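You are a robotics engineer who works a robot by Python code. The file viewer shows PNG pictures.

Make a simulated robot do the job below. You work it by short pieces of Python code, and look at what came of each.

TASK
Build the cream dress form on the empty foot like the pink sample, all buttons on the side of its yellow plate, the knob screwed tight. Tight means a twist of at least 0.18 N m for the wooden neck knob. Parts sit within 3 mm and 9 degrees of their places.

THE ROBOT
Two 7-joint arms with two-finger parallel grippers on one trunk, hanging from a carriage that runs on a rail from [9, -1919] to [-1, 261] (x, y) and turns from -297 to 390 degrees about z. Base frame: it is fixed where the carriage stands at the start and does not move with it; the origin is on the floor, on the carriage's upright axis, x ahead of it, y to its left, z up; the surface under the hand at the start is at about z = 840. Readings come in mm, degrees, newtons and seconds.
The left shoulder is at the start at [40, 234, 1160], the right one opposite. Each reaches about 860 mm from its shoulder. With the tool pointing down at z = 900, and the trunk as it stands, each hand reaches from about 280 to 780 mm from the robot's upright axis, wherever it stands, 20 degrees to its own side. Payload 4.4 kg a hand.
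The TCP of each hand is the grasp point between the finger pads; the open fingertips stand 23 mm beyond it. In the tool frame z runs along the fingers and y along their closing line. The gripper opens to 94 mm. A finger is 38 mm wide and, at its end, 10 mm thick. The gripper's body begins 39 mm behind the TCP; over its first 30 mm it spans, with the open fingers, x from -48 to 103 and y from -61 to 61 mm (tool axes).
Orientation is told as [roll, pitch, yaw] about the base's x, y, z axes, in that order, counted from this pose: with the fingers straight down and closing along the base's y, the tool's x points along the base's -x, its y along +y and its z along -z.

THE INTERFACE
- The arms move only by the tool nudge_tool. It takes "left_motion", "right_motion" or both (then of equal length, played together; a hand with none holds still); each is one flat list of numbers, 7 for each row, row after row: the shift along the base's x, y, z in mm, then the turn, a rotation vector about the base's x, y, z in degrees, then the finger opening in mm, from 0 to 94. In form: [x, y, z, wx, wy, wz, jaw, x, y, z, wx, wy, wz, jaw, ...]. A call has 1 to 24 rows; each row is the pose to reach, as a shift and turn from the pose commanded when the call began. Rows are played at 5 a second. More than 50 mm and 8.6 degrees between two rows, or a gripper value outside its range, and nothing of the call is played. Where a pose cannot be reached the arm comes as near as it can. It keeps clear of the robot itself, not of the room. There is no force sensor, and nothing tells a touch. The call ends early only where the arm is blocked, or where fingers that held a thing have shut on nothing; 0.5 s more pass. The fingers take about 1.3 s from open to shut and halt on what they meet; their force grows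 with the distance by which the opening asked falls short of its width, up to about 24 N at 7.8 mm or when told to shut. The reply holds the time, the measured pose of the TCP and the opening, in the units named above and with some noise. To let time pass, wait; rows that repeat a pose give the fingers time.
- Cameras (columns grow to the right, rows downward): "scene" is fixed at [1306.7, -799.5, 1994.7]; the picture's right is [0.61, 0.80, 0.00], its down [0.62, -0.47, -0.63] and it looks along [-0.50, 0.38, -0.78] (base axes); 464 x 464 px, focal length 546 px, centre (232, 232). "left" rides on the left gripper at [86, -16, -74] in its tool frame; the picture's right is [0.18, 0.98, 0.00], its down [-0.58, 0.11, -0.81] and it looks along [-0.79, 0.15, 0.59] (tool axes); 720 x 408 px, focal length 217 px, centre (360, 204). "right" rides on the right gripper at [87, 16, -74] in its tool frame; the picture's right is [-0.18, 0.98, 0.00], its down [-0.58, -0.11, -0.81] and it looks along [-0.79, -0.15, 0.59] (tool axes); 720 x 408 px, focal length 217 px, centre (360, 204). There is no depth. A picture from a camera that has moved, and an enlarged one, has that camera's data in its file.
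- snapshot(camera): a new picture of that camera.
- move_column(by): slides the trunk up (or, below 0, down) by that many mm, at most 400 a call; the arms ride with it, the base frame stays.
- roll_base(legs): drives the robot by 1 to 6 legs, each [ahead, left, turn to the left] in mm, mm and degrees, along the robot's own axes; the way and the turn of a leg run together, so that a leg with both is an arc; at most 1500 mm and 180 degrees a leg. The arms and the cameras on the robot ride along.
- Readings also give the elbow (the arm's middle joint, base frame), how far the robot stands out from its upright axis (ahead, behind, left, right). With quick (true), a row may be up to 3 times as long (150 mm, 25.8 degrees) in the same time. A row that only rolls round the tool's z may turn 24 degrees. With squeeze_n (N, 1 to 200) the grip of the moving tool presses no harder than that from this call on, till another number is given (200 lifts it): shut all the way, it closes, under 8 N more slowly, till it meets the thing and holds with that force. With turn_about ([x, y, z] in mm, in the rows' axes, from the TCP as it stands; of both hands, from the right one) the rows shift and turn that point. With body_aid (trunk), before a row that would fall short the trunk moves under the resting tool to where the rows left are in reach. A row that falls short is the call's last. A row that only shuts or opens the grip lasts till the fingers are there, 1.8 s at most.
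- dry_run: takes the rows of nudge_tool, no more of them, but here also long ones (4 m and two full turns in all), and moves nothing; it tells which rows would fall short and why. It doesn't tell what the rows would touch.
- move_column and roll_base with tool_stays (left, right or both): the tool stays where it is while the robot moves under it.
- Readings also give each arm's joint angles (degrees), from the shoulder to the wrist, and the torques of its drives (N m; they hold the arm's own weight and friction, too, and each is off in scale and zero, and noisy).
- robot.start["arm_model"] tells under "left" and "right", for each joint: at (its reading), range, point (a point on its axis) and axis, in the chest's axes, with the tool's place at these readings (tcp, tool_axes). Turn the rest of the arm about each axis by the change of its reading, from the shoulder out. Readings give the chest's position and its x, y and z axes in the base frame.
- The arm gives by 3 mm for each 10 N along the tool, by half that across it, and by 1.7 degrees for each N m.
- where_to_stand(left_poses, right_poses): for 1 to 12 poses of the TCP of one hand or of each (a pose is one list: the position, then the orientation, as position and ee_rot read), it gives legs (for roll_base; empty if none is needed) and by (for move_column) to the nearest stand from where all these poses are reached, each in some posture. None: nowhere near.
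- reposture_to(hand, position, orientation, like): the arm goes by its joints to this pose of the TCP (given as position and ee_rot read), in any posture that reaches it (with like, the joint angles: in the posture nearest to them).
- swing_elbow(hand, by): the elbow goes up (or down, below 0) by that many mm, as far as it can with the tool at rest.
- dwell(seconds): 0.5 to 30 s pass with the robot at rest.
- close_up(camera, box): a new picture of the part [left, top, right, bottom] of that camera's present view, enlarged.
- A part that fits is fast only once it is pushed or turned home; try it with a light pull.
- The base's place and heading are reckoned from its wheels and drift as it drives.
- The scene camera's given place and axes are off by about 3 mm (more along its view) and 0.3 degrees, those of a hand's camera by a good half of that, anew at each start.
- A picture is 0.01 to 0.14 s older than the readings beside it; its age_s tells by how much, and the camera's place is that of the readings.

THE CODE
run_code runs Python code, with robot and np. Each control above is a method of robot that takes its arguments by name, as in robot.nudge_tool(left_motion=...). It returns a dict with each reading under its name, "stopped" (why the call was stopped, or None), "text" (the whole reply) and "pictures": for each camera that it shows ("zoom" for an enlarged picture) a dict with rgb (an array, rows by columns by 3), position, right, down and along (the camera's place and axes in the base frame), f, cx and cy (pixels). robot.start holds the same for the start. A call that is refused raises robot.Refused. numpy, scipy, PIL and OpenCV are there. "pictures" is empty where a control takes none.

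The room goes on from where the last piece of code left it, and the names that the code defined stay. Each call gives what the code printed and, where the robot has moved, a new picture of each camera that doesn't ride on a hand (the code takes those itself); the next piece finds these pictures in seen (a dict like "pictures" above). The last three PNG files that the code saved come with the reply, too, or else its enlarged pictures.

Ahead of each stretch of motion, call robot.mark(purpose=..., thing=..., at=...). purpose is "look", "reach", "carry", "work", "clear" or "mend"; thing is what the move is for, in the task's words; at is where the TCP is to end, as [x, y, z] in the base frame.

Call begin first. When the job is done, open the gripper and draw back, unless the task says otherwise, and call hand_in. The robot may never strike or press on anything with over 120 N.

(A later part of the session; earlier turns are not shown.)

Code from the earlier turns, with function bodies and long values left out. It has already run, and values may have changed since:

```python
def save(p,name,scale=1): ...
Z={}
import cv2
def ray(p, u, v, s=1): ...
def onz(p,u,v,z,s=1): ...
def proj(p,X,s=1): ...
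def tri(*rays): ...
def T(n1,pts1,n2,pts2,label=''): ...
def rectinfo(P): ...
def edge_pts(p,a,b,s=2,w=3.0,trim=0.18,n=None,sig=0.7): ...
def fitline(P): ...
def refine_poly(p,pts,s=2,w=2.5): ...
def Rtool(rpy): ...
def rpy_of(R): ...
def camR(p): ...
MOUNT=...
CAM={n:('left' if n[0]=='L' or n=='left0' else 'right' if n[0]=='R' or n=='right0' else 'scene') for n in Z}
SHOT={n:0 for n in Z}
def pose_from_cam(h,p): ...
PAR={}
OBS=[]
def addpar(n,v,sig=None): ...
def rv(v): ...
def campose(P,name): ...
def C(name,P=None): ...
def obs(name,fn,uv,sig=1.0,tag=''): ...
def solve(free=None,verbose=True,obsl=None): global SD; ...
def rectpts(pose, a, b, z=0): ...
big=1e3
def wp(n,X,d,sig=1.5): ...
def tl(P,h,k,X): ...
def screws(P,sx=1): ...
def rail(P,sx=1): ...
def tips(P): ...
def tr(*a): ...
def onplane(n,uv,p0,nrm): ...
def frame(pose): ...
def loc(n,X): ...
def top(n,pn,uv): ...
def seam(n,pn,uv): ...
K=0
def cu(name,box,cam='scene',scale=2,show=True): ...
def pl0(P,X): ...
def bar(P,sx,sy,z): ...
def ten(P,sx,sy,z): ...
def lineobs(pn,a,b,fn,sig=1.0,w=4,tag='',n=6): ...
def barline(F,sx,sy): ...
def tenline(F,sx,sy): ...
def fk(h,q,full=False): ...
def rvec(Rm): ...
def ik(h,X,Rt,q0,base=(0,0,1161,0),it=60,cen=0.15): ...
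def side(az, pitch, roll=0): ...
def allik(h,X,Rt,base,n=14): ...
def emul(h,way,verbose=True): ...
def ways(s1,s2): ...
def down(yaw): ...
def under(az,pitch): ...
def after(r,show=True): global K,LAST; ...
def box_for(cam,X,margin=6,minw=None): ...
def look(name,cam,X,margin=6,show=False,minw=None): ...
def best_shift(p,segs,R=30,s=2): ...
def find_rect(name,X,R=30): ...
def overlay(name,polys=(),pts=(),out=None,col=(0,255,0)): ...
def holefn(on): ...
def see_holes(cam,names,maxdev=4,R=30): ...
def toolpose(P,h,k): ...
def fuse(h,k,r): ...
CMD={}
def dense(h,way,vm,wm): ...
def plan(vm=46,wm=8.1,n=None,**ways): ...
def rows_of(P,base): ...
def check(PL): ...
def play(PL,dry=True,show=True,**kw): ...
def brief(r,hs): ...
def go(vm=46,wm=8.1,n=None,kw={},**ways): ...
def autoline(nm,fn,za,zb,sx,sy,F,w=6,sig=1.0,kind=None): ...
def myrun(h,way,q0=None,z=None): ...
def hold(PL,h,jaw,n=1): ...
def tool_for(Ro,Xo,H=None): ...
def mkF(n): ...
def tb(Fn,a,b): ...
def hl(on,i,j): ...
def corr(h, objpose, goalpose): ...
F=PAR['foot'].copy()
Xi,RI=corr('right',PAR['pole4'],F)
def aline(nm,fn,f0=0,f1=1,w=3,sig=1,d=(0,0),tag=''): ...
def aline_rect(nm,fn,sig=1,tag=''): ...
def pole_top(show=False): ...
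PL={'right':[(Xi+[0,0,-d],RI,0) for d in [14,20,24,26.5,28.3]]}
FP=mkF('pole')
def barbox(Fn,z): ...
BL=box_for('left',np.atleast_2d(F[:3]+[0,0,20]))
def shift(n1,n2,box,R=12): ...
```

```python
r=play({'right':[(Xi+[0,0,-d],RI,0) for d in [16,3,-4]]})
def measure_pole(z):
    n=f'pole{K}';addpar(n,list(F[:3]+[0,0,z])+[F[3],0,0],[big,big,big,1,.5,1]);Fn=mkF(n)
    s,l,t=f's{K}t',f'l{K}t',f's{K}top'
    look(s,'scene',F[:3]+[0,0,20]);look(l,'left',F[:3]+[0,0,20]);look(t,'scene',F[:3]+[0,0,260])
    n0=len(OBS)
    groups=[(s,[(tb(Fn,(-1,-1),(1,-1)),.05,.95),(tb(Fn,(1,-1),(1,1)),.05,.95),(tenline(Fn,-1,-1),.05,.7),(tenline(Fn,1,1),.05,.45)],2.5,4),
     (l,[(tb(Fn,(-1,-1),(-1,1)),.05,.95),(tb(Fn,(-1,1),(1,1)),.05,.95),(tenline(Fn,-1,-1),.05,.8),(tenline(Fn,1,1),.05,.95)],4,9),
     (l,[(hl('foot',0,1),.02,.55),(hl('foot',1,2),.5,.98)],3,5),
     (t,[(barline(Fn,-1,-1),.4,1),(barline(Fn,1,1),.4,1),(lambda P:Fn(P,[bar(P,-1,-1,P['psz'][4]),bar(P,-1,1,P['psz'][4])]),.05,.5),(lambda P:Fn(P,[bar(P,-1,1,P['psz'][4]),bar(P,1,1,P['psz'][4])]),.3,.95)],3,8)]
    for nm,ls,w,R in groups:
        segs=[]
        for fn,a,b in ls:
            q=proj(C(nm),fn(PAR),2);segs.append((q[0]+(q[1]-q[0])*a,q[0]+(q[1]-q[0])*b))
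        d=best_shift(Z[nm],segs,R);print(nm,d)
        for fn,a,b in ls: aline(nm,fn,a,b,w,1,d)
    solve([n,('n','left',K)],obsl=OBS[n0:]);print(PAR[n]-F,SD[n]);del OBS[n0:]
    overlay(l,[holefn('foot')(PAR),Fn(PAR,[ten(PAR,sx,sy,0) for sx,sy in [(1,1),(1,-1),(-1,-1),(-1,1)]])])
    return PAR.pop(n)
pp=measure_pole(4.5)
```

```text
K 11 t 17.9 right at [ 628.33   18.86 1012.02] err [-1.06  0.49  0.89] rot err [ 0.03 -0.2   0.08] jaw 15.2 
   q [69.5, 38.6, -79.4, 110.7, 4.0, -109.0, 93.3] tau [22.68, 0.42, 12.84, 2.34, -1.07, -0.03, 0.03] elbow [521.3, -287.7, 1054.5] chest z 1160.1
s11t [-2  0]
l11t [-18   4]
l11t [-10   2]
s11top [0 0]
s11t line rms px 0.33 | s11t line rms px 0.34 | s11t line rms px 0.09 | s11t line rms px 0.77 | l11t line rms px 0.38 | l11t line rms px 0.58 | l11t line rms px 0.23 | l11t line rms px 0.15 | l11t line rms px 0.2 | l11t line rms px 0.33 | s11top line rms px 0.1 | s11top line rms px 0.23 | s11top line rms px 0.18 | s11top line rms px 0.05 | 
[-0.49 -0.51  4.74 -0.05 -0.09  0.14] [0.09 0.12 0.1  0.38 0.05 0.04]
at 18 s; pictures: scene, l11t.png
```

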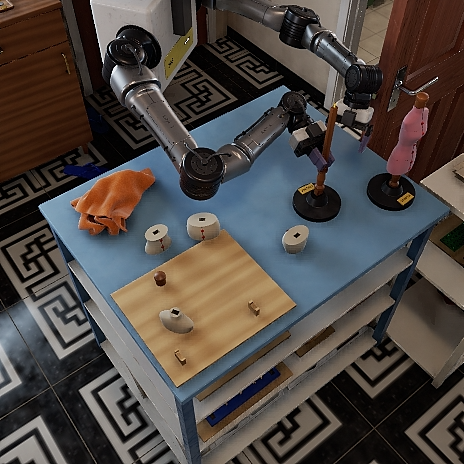

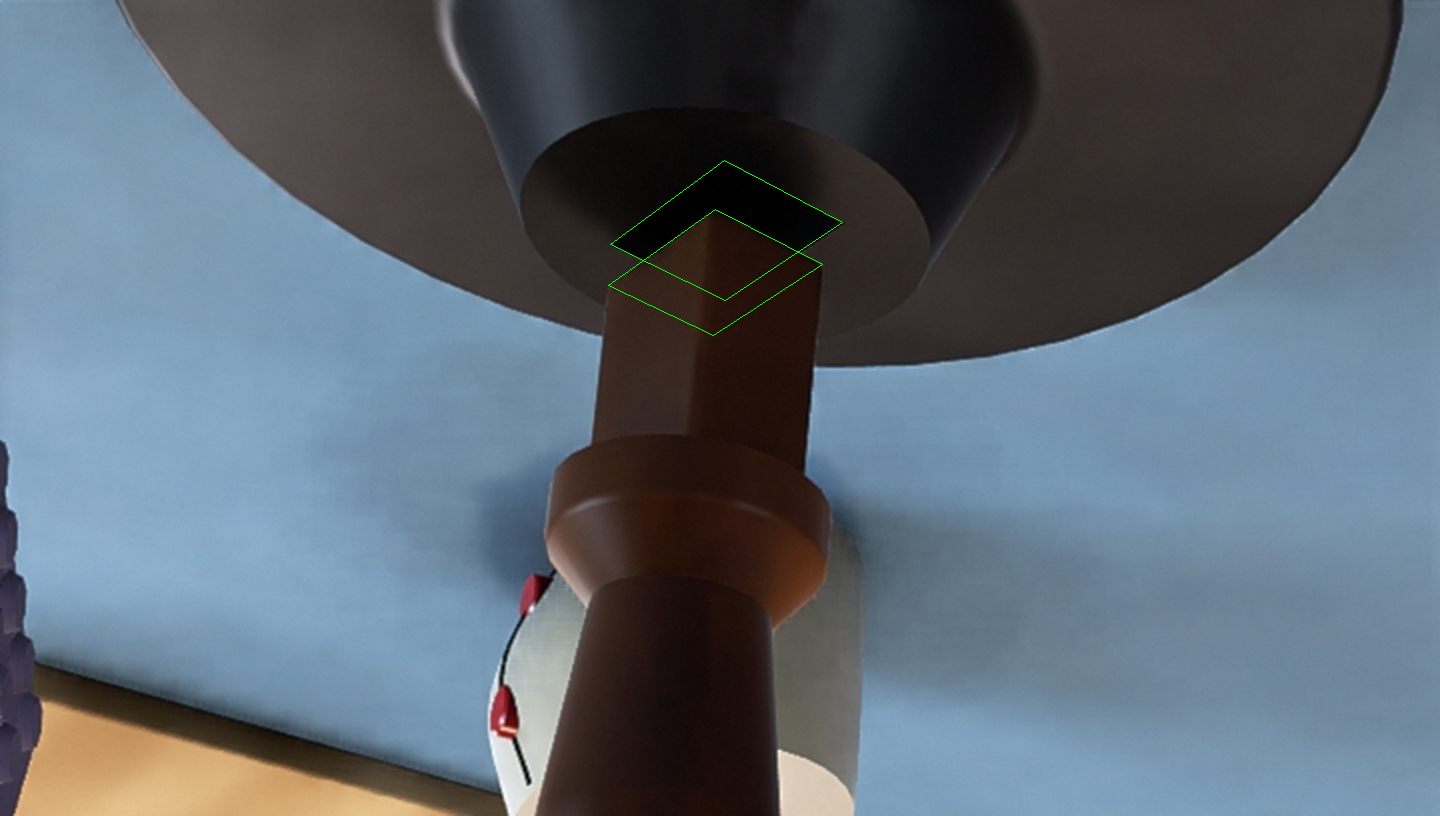

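```python
Xi,RI=corr('right',pp,F)
def pcheck():
    cu(f'l{K}b',BL,'left',show=False);a=shift('l7b',f'l{K}b',[620,190,860,320],14)[0];b=shift('l7b',f'l{K}b',[900,250,1300,400],14)[0]
    print('pole above seat, mm',round((a-b)[1]/8.6,2))
r=play({'right':[(Xi+[0,0,-d],RI,0) for d in [-2.5,-1,1.5,5]]})
assert r['right_joint torques'][4]<-0.6
r=play({'right':[(Xi+[0,0,-d],RI,0) for d in [14,21,24.5]]});pcheck()
r=play({'right':[(Xi+[0,0,-d],RI,0) for d in [28,32]]});pcheck()
r=play({'right':[(Xi+[0,0,-d],RI,0) for d in [28,25.2]]});pcheck()
```

```text
K 12 t 19.0 right at [ 630.04   19.09 1001.66] err [0.49 0.41 0.28] rot err [-0.11 -0.08  0.08] jaw 15.2 
   q [68.6, 38.5, -79.7, 110.0, 3.2, -108.4, 93.9] tau [22.39, 0.17, 12.62, 2.28, -1.18, -0.03, 0.05] elbow [520.1, -289.3, 1051.2] chest z 1160.1
K 13 t 20.0 right at [629.61  19.53 982.09] err [0.05 0.85 0.21] rot err [-0.09 -0.15 -0.1 ] jaw 15.2 
   q [66.7, 38.2, -80.3, 108.9, 1.5, -107.2, 95.1] tau [22.53, 0.3, 12.5, 2.05, -1.15, -0.03, 0.07] elbow [517.8, -291.0, 1044.6] chest z 1160.1
pole above seat, mm 0.7
K 14 t 20.7 right at [629.8   19.17 981.48] err [0.24 0.48 7.11] rot err [ 0.04 -0.17 -0.03] jaw 15.2 
   q [66.3, 38.1, -80.2, 108.9, 1.1, -107.3, 95.2] tau [12.72, 0.32, 5.44, 1.03, 1.03, 0.54, 0.19] elbow [519.1, -290.7, 1041.4] chest z 1158.1
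pole above seat, mm -0.23
K 15 t 21.3 right at [629.32  18.84 981.57] err [-0.23  0.15  0.39] rot err [ 0.01 -0.2   0.1 ] jaw 15.2 
   q [66.4, 38.3, -80.1, 109.1, 1.1, -107.2, 95.0] tau [20.82, 0.66, 12.35, 2.9, -0.85, -0.08, 0.04] elbow [517.0, -288.3, 1037.6] chest z 1158.9
pole above seat, mm -0.08
at 21 s; pictures: scene, 160_zoom.png, 165_zoom.png, 170_zoom.png
```

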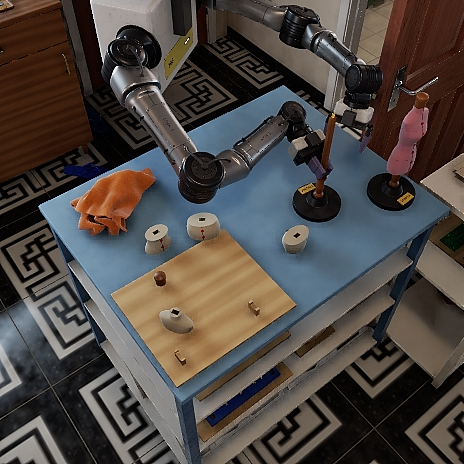

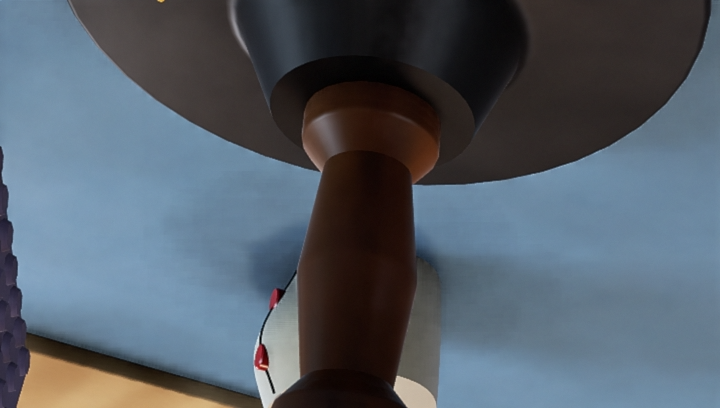

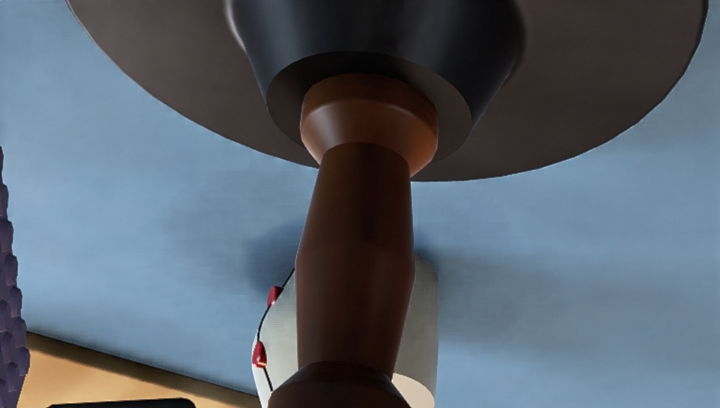

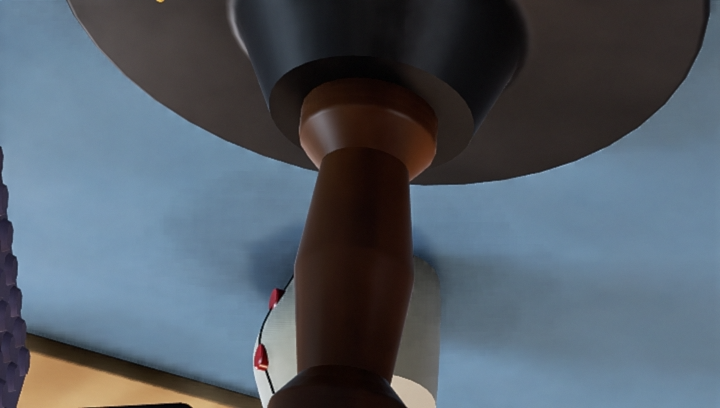

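```python
for a,b in [((652,386),(1397,518)),((657,424),(1236,429)),((667,484),(1009,304)),((672,517),(899,244))]:
    X,e=tr(('a',*a),('r2hip',*b));print(loc('hip',X),e)
d=np.array([np.cos(np.radians(-6)),np.sin(np.radians(-6)),0]);X0=CMD['right'][0].copy()
robot.mark(purpose='clear',thing='pole',at=[float(v) for v in X0-d*36])
r=play({'right':[(X0,RI,50),(X0-d*12,RI,62),(X0-d*28,RI,74),(X0-d*36,RI,84)]})
robot.mark(purpose='reach',thing='hip piece of the cream dress form',at=[533,-290,878])
r=robot.move_column(by=220);after(r,False)
for h in CMD: CMD[h][0]=CMD[h][0]+[0,0,220]
brief(r,['left','right'])
look('s17top','scene',F[:3]+[0,0,230]);overlay('s17top',[barbox(FP,PAR['psz'][4])])
save(Z[f'right{K}'],'r.png',2);save(Z[f'left{K}'],'l.png',2)
```

```text
[26.14 -0.14 -2.16] [0.14, 0.14]
[ 27.34  -0.2  -15.33] [0.24, 0.24]
[ 28.23  -0.07 -37.48] [0.22, 0.22]
[ 28.78  -0.04 -49.83] [0.31, 0.31]
K 16 t 23.2 right at [592.41  23.98 981.57] err [-1.34  1.54  0.4 ] rot err [-0.02 -0.23  0.12] jaw 84.0 
   q [66.0, 36.6, -81.4, 113.5, 0.6, -113.3, 96.4] tau [21.05, 0.27, 11.78, 2.45, -0.97, -0.18, 0.06] elbow [515.9, -281.9, 1035.0] chest z 1159.3
K 17 t 26.5 left at [ 594.66  140.02 1214.88] err [-0.34  0.02 -0.12] rot err [-0.05 -0.22  0.15] jaw 93.9 
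   q [82.1, -5.8, -74.0, 46.5, 89.2, -81.7, -49.1] tau [38.73, -0.73, 7.31, 1.59, 0.27, 0.2, 0.04] elbow [249.8, 260.9, 1333.8] chest z 1379.2
K 17 t 26.5 right at [ 592.62   23.97 1201.24] err [-1.14  1.52  0.07] rot err [-0.07 -0.26  0.1 ] jaw 84.0 
   q [66.2, 36.6, -81.6, 113.6, 0.8, -113.3, 96.5] tau [21.58, 0.73, 12.27, 3.09, -0.89, -0.17, -0.03] elbow [515.9, -281.0, 1254.9] chest z 1379.2
at 27 s; pictures: scene, s17top.png, r.png, l.png
```

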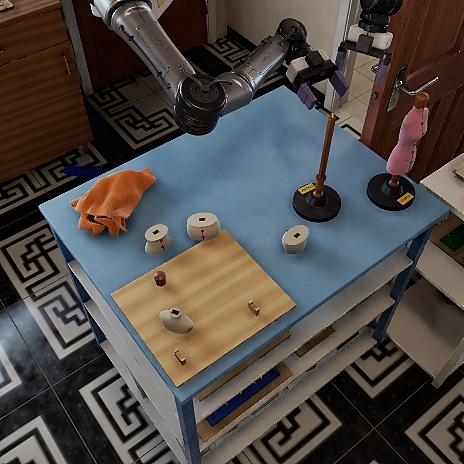

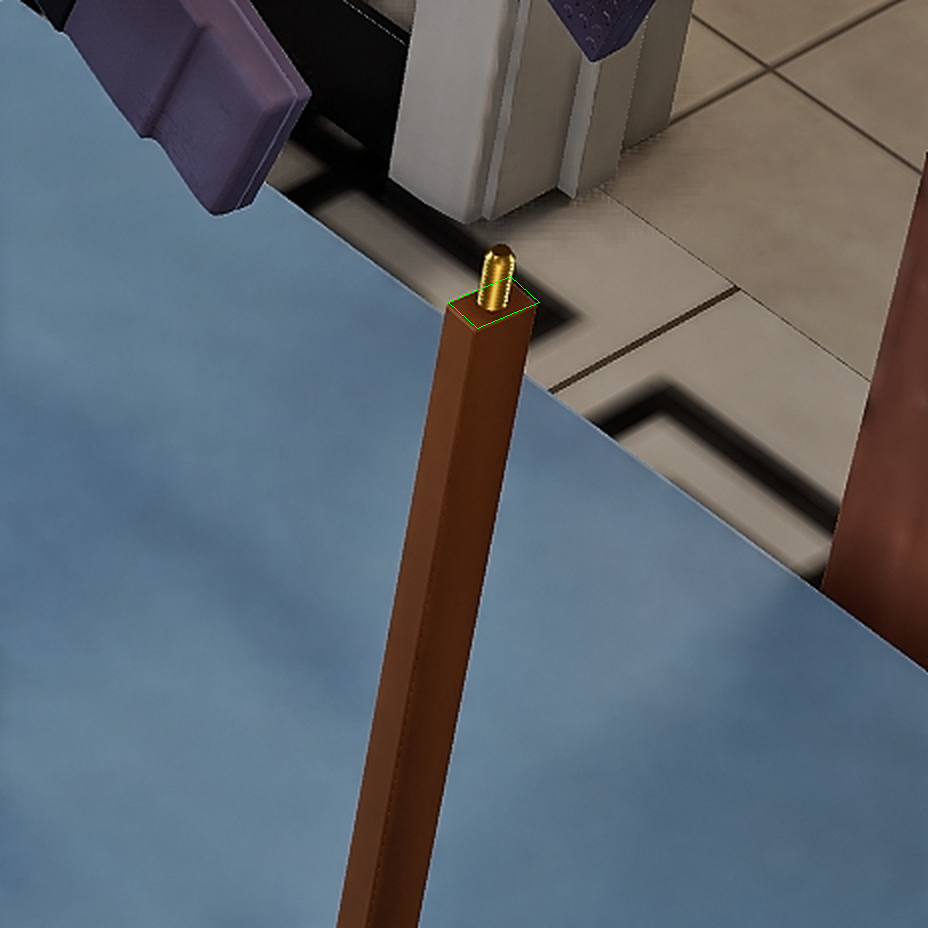

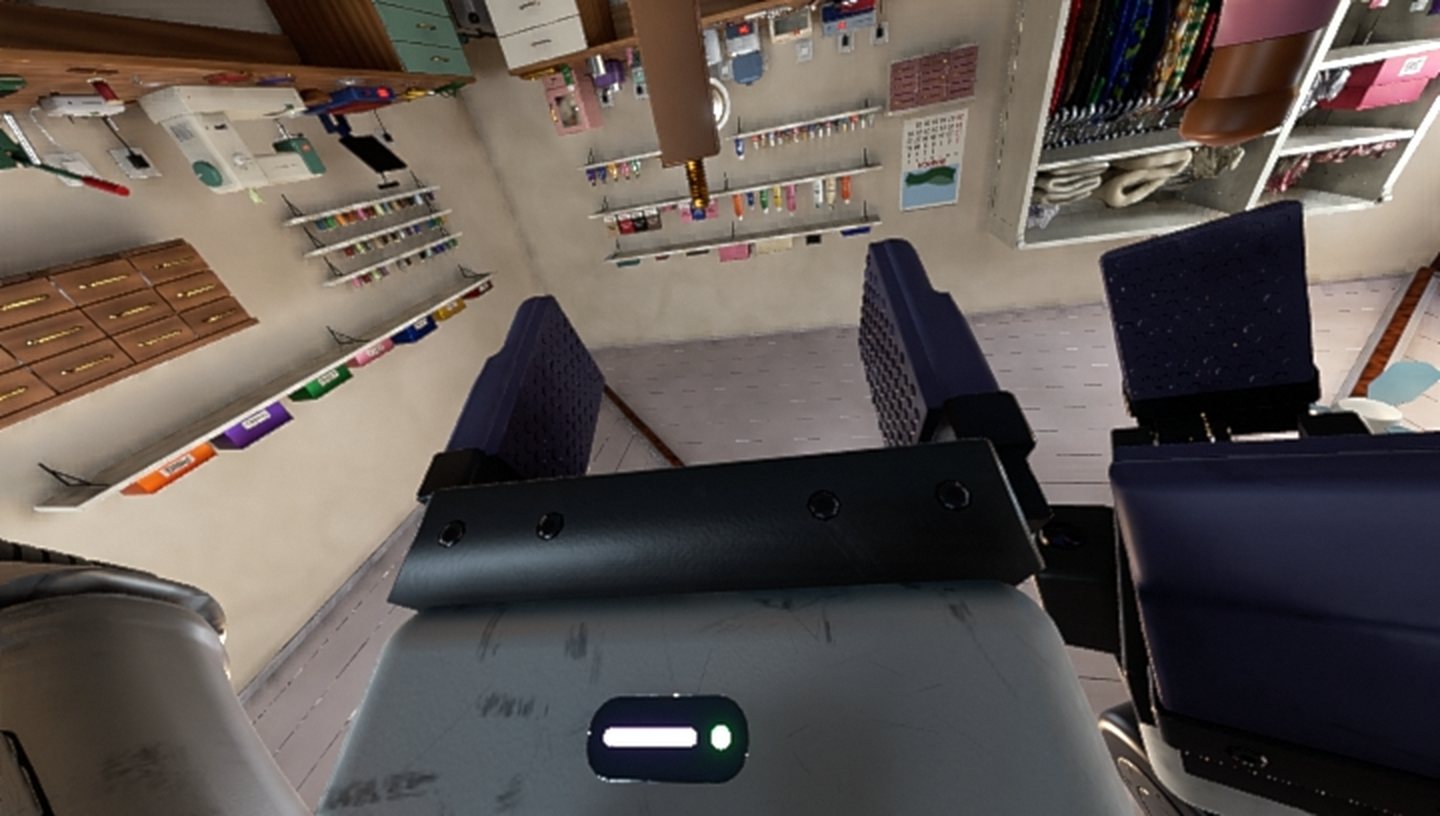

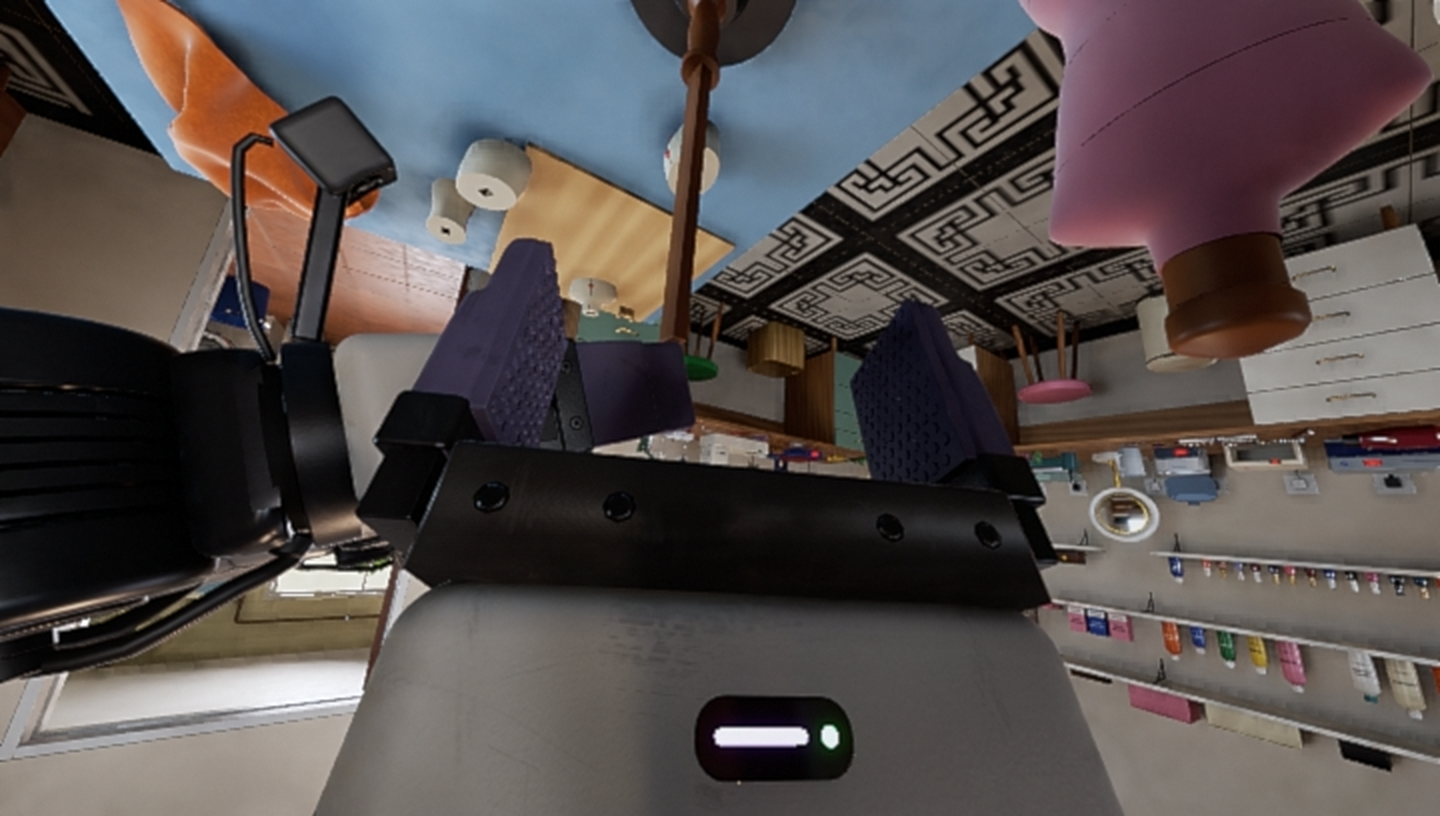

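```python
look('r17top','right',FP(PAR,[[0,0,262],[0,0,315]]),show=True)
look('l17p','left',FP(PAR,[[0,0,100],[0,0,290]]),show=True)
see_holes('left',['hip','waist'],R=12)
def grip_pose(n,az_local,pitch,d,h_below_top,lat=0):
    Rr,c=frame(PAR[n]);dv=np.array([np.cos(np.radians(az_local)),np.sin(np.radians(az_local)),0])
    return c+Rr@(-d*dv+[lat,0,-h_below_top]),Rr@side(az_local,pitch)
Gh,RGh=grip_pose('hip',-90,25,8,17);print(Gh,RGh[:,2])
Pre=Gh-RGh[:,2]*62+[0,0,14]
RL=under(-2,20);XL=np.array([521,22,1110.])
wr=rvec(RGh@RI.T);wl=rvec(RL@CMD['left'][1].T);print(np.linalg.norm(wr),wr)
PL=plan(right=[([590,-90,1150],rv(wr*.25)@RI,94),([572,-215,1010],rv(wr*.7)@RI,94),(Pre,RGh,94)],left=[([540,115,1195],rv(wl*.45)@CMD['left'][1]),(XL,RL)])
print(len(PL['right']),check(PL));myrun('right',PL['right']);myrun('left',PL['left'])
```

```text
left17_hip [-2  4] 1.2
left17_waist [-2  4] 0.9
[ 532.55 -291.    877.85] [-0.49 -0.72 -0.49]
134.13743497726503 [-55.33 119.96  23.27]
19 every row is in reach
   [ 592.  -47. 1174.] [  64.   48.  -77.  121.   19. -109.   90.] m 6 e 0 elb [ 511. -353. 1264.] wr [ 462.  -29. 1269.]
   [ 588. -112. 1133.] [  65.   57.  -79.  121.   39. -102.   80.] m 13 e 0 elb [ 500. -410. 1286.] wr [ 498.  -83. 1265.]
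   [ 581. -167. 1080.] [ 65.  62. -84. 114.  56. -97.  66.] m 18 e 0 elb [ 490. -436. 1295.] wr [ 539. -119. 1229.]
   [ 574. -208. 1024.] [ 64.  60. -90. 103.  69. -97.  49.] m 18 e 0 elb [ 491. -429. 1285.] wr [ 580. -137. 1169.]
   [ 568. -232.  973.] [  63.   53.  -97.   86.   80. -101.   32.] m 14 e 0 elb [ 499. -391. 1263.] wr [ 617. -137. 1094.]
   [ 563. -245.  928.] [  61.   43. -105.   67.   88. -107.   14.] m 8 e 0 elb [ 501. -334. 1229.] wr [ 640. -131. 1013.]
   [ 563. -246.  922.] [  61.   42. -107.   64.   89. -108.   11.] m 7 e 0 elb [ 500. -324. 1224.] wr [ 642. -129. 1002.]
   [ 573.  136. 1212.] [ 79.   3. -75.  65.  86. -73. -33.] m 26 e 0 elb [ 221.  312. 1315.] wr [ 524.  197. 1355.]
   [ 551.  126. 1204.] [ 75.  10. -75.  81.  76. -62. -14.] m 33 e 0 elb [ 192.  345. 1291.] wr [ 475.  186. 1333.]
   [ 538.  112. 1192.] [ 71.  13. -76.  91.  60. -55.   6.] m 36 e 0 elb [ 172.  355. 1263.] wr [ 436.  167. 1306.]
   [ 530.   90. 1173.] [ 63.  12. -75.  97.  38. -53.  25.] m 35 e 0 elb [ 160.  343. 1218.] wr [ 406.  133. 1268.]
   [ 523.   60. 1145.] [ 52.   8. -73.  99.  14. -55.  40.] m 31 e 0 elb [ 146.  303. 1158.] wr [ 383.   86. 1220.]
   [ 521.   27. 1114.] [ 42.   2. -71.  96.  -8. -55.  52.] m 25 e 0 elb [ 130.  248. 1108.] wr [ 370.   35. 1172.]
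   [ 521.   22. 1110.] [ 41.   1. -71.  95. -11. -55.  53.] m 24 e 0 elb [ 128.  240. 1102.] wr [ 369.   27. 1165.]
at 27 s; pictures: scene, r17top.png, l17p.png
```

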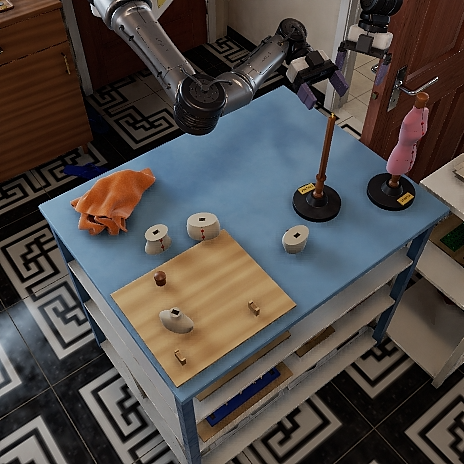

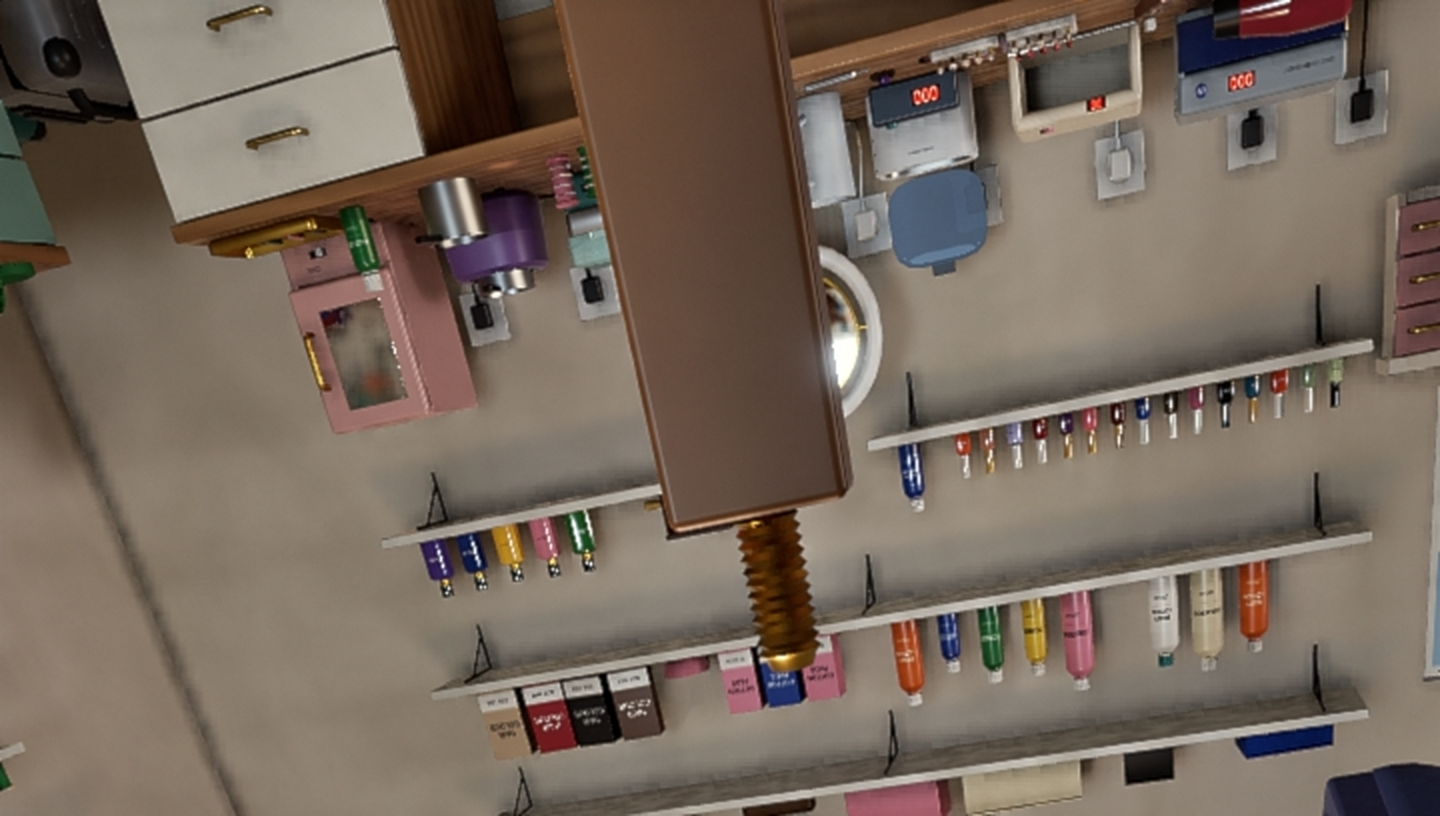

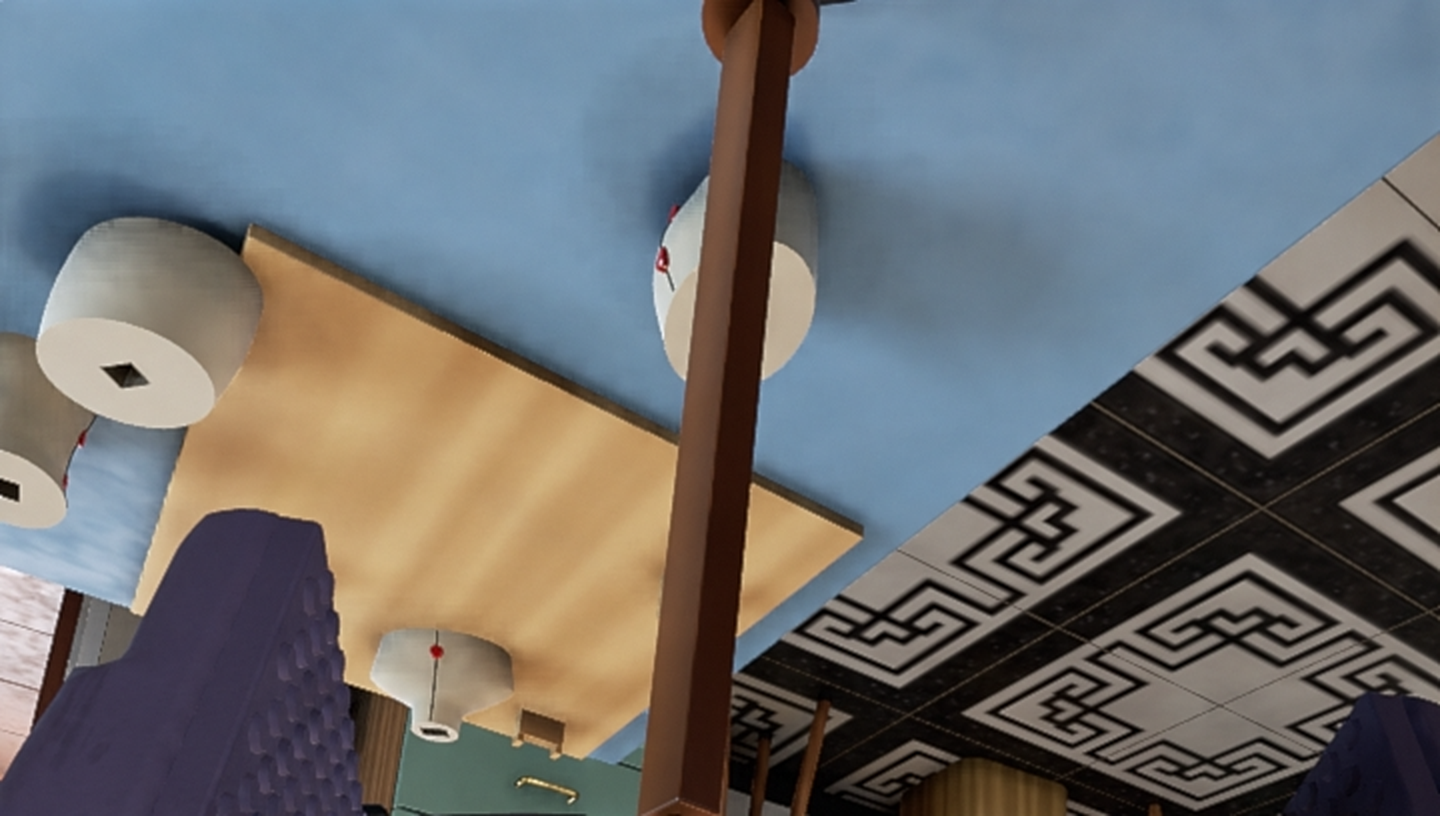

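```python
n0=len(OBS)
lineobs('r17top',(556,5),(668,522),barline(FP,-1,-1),1.5);lineobs('r17top',(784,5),(853,480),barline(FP,1,1),2)
lineobs('r17top',(675,533),(842,499),lambda P:FP(P,[bar(P,-1,-1,P['psz'][4]),bar(P,-1,1,P['psz'][4])]),1.5,w=2)
lineobs('l17p',(721,60),(641,800),barline(FP,-1,-1));lineobs('l17p',(789,80),(727,750),barline(FP,1,1))
for fn,a,b in [(barline(FP,-1,-1),.3,1),(barline(FP,1,1),.3,1),(lambda P:FP(P,[bar(P,-1,-1,P['psz'][4]),bar(P,-1,1,P['psz'][4])]),.05,.45),(lambda P:FP(P,[bar(P,-1,1,P['psz'][4]),bar(P,1,1,P['psz'][4])]),.3,.95)]: aline('s17top',fn,a,b)
obs(None,lambda P:FP(P,[0,0,P['psz'][5]])-P['foot'][:3],[0],.2,'seat')
def active():
    used={('n',CAM[o[0]],SHOT[o[0]]) for o in OBS if o[0]}
    return [k for k in PAR if k[0]!='n' or k in used]
solve(active(),verbose=False)
for k in ['scene','left','right','drift','psz','foot','pole','hip','waist','chest','sh']: print(k,PAR[k])
def boxpts(x,y,z,st=7):
    g=np.stack(np.meshgrid(*[np.linspace(a,b,max(2,int(abs(b-a)/st)+1)) for a,b in (x,y,z)],indexing='ij'),-1).reshape(-1,3);return g
def handpts(h,jaw):
    j=jaw/2;P=[boxpts((-19,19),(s*j,s*(j+10)),(0,23)) for s in(1,-1)]+[boxpts((-20,20),(s*j,s*(j+14)),(-48,0)) for s in(1,-1)]
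    P+=[boxpts((-27,27),(-47,47),(-90,-39),10),boxpts((-49,-27),(-17,17),(-88,-48),10)]
    Rm,tm=MOUNT[h];P.append(tm+boxpts((-15,15),(-15,15),(-27,0),9)@Rm.T);P.append(np.linspace([35,0,-95],tm+Rm@[0,0,-13],8))
    a=np.linspace(0,2*np.pi,20)
    for z,rr in [(-100,38),(-120,48),(-140,58),(-162,62),(-185,58),(-205,42),(-215,20)]: P.append(np.c_[rr*np.cos(a),rr*np.sin(a),z+0*a])
    return np.vstack(P)
def d_ell(Pw,c,yaw,bx,ay,ztop):
    L=(Pw-[c[0],c[1],0])@rv([0,0,yaw]);k=np.sqrt((L[:,0]/bx)**2+(L[:,1]/ay)**2)+1e-9;dr=np.hypot(L[:,0],L[:,1])*(1-1/k);dz=Pw[:,2]-ztop
    return np.where((dr>0)&(dz>0),np.hypot(dr,dz),np.maximum(dr,dz))
OBST={'pole':(F,-6,7,10.5,1166),'foot':(F,0,66,66,862),'boss':(F,0,30,30,880),'sample':([734,217],0,36,47,1185),'hip':(PAR['hip'],-37,33,45,899),'waist':(PAR['waist'],2,28,39,895),'chest':(PAR['chest'],6,34,42,885),'sh':(PAR['sh'],-59,28,46,903),'knob':([598,-477],0,15,15,880),'cloth':([310,-440],0,115,150,900),'rest1':([802,-344],0,20,8,874),'rest2':([802,-556],0,22,8,874),'door':([540,380],0,60,60,2000)}
def clear(PL,extra=None,skip=()):
    from scipy.spatial import cKDTree
    N=len(next(iter(PL.values())));res={}
    for i in range(N):
      for f in (.5,1):
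        W={}
        for h in CMD:
            b=PL[h][i] if h in PL else CMD[h];a=PL[h][i-1] if h in PL and i else CMD[h]
            X=a[0]+(b[0]-a[0])*f;Rt=rv(rvec(b[1]@a[1].T)*f)@a[1]
            pts=handpts(h,max(b[2],JAWMIN[h]))
            if extra is not None and h=='right': pts=np.vstack([pts,extra])
            W[h]=X+pts@Rt.T
        for h in PL:
            dd={n:d_ell(W[h],*o).min() for n,o in OBST.items() if n not in skip};dd['table']=W[h][:,2].min()-840.5
            for n,v in dd.items():
                if v<res.get((h,n),(1e9,))[0]: res[(h,n)]=(round(v),i)
        v=cKDTree(W['left']).query(W['right'])[0].min()
        if v<res.get('hands',(1e9,))[0]: res['hands']=(round(v),i)
    out={k:v for k,v in res.items() if v[0]<45};print('rows',N,'clearances',out);return min(v[0] for v in res.values())
JAWMIN={'left':0,'right':0}
Gh,RGh=grip_pose('hip',-90,25,8,17);Pre=Gh-RGh[:,2]*62+[0,0,14]
PL=plan(right=[([568,-85,1165],rv(wr*.25)@RI,94),([565,-215,1015],rv(wr*.7)@RI,94),(Pre,RGh,94)],left=[([535,120,1195],rv(wl*.45)@CMD['left'][1]),(XL,RL)])
m=clear(PL)
if m>=12:
    r=play(PL);save(Z[f'right{K}'],'r.png',2);save(Z[f'left{K}'],'l.png',2)
```

```text
scene [-0.21  0.16 -0.02  1.27 -0.48 -4.12]
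left [ 0.01 -0.12 -0.13 -1.44 -1.27 -1.62]
right [-0.06  0.    0.19  1.22  0.23 -0.46]
drift [-0.03  0.28 -0.13]
psz [  9.18  15.66  13.12  19.3  297.32  25.43  96.41 311.31]
foot [636.53  18.01 880.    -5.97   0.     0.  ]
pole [636.5   17.98 854.53  -4.95   0.06  -0.03]
hip [ 525.51 -297.46  894.4   -37.22    0.09   -7.96]
waist [ 488.87 -417.5   894.94    1.98    0.      0.  ]
chest [ 711.95 -127.96  884.88    6.5     0.      0.  ]
sh [ 721.39 -511.7   902.89  -59.22    0.      0.  ]
rows 18 clearances {('right', 'pole'): (26, 2), ('right', 'hip'): (28, 17), 'hands': (17, 0)}
K 18 t 30.6 right at [ 564.07 -245.74  921.09] err [ 1.4   0.61 -1.88] rot err [0.1  0.21 0.04] jaw 92.9 
   q [60.2, 41.7, -106.6, 64.0, 88.2, -108.1, 11.2] tau [19.36, 3.65, 8.32, 0.31, 0.07, -1.03, 0.12] elbow [497.1, -325.4, 1226.4] chest z 1379.5
K 18 t 30.6 left at [ 521.12   21.67 1110.47] err [ 0.12 -0.33  0.47] rot err [-0.07  0.11  0.1 ] jaw 93.9 
   q [38.8, 0.9, -69.0, 95.6, -11.3, -54.8, 50.7] tau [25.55, -6.66, 5.49, 4.88, -0.48, 0.62, -0.03] elbow [120.5, 230.0, 1092.5] chest z 1379.5
at 31 s; pictures: scene, r.png, l.png
```

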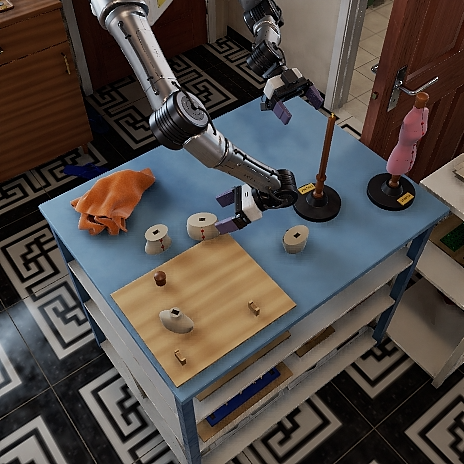

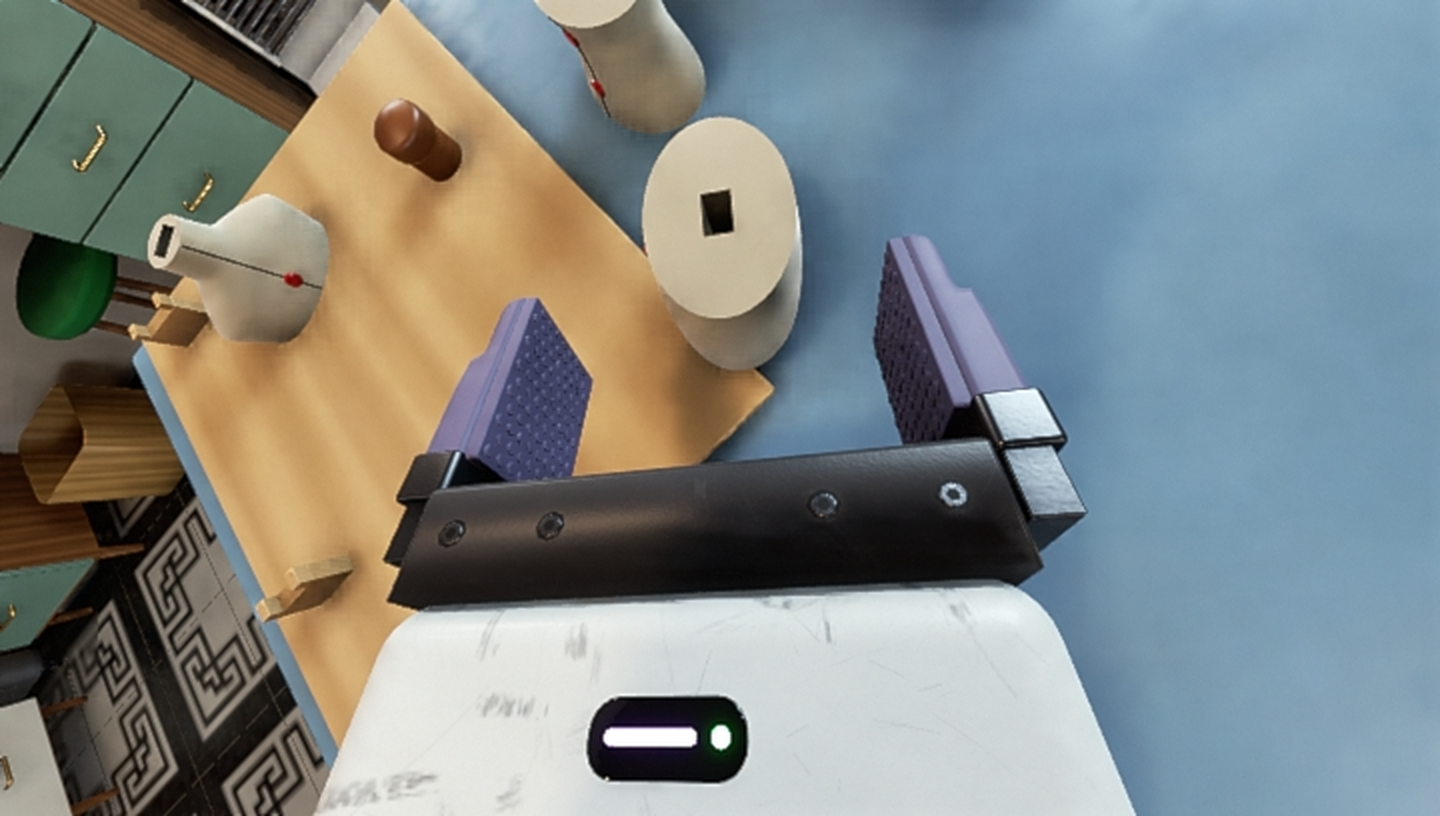

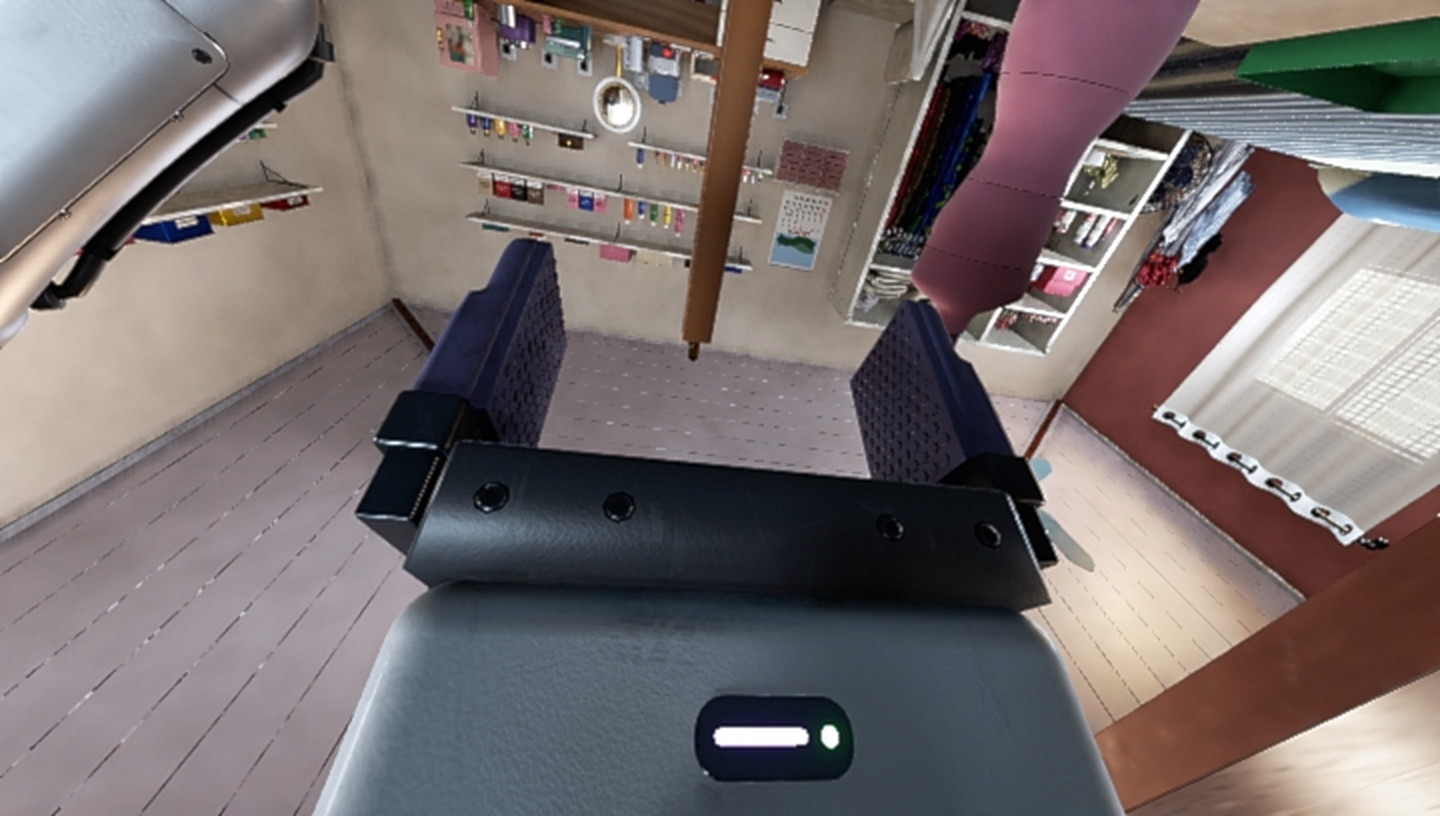

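```python
def ellpts(e,a):
    # e: front semi-axis (+x), back semi-axis (-x), half width, centre offset
    return np.c_[e[3]+np.where(np.cos(a)>0,e[0],e[1])*np.cos(a),e[2]*np.sin(a),0*a]
def ell_edges(nm,posefn,en,w=5,amin=0,amax=360,n=48,z=0):
    a=np.radians(np.linspace(amin,amax,n,endpoint=False));Rr,c=posefn(PAR);p=C(nm)
    q=proj(p,c+(ellpts(PAR[en],a)+[0,0,z])@Rr.T,2);q2=proj(p,c+(ellpts(PAR[en],a+.01)+[0,0,z])@Rr.T,2);out=[]
    H,W=Z[nm]['rgb'].shape[:2]
    for u,v in zip(q,q2):
        if not(12<u[0]<2*W-12 and 12<u[1]<2*H-12): continue
        t=(v-u)/np.linalg.norm(v-u)*4;E=edge_pts(Z[nm],u-t,u+t,w=w,trim=0,n=5)
        nn=np.array([-t[1],t[0]])/4
        if np.std((E-u)@nn)<.8: out.append(E.mean(0))
    return np.array(out)
def ell_res(P,nm,posefn,en,uv,z=0):
    p=C(nm,P);Rr,c=posefn(P);c=c+Rr[:,2]*z
    d=p['along']+np.outer((uv[:,0]/2-p['cx'])/p['f'],p['right'])+np.outer((uv[:,1]/2-p['cy'])/p['f'],p['down'])
    t=((c-p['position'])@Rr[:,2])/(d@Rr[:,2]);L=(p['position']+d*t[:,None]-c)@Rr;e=P[en];x=L[:,0]-e[3]
    k=np.sqrt((x/np.where(x>0,e[0],e[1]))**2+(L[:,1]/e[2])**2);return np.hypot(x,L[:,1])*(1-1/k)
def soft(r,s): return np.sign(r)*s*np.sqrt(np.log1p((r/s)**2))
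def ell_obs(nm,posefn,en,sig=.2,**k):
    uv=ell_edges(nm,posefn,en,**k);obs(None,lambda P:soft(ell_res(P,nm,posefn,en,uv),sig*1.5),[0],sig,'ell '+nm);return uv
see_holes('right',['hip','sh'])
addpar('e_hip',[26.9,26.9,38.5,0],[3,3,3,1])
pf=lambda n:(lambda P:frame(P[n]))
def ellw(n,en,z=0):
    Rr,c=frame(PAR[n]);return c+(ellpts(PAR[en],np.linspace(0,2*np.pi,60))+[0,0,z])@Rr.T
solve([('n','right',K)],obsl=OBS[-2:])
look('r18hip','right',np.vstack([ellw('hip','e_hip'),ellw('hip','e_hip',-55)]),12)
uv=ell_obs('r18hip',pf('hip'),'e_hip');ell_obs('Rpcs',pf('hip'),'e_hip');ell_obs('a',pf('hip'),'e_hip',sig=.3,w=3);ell_obs('Lhip',pf('hip'),'e_hip')
solve(active(),verbose=False)
solve([('n','right',K)],obsl=OBS[-6:])
for k in ['hip','e_hip','hole','right',('n','right',K)]: print(k,PAR[k])
overlay('r18hip',[ellw('hip','e_hip')],uv)
print('tool - cmd',toolpose(PAR,'right',K)[1]-CMD['right'][0])
look('r18knob','right',[[598,-477,846],[598,-477,882]],12,show=True)
look('l18top','left',FP(PAR,[[0,0,280],[0,0,315]]),show=True)
```

```text
right18_hip [ 0 28] 1.3
right18_sh [24 12] 0.9
right18_hip hip rms px 0.68 | right18_sh sh rms px 0.3 | 
right18_hip hip rms px 0.48 | right18_sh sh rms px 0.17 | None ell r18hip rms px 0.1 | None ell Rpcs rms px 0.15 | None ell a rms px 0.1 | None ell Lhip rms px 0.05 | 
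hip [ 525.51 -297.46  893.86  -37.16   -0.06   -8.17]
e_hip [26.96 27.05 38.97  0.01]
hole [10.8  16.82]
right [-0.05 -0.01  0.17  1.22  0.04 -0.46]
('n', 'right', 18) [-0.02  0.01  0.05 -0.54 -0.18  1.01]
tool - cmd [ 0.71  0.65 -0.86]
at 31 s; pictures: r18hip.png, r18knob.png, l18top.png
```

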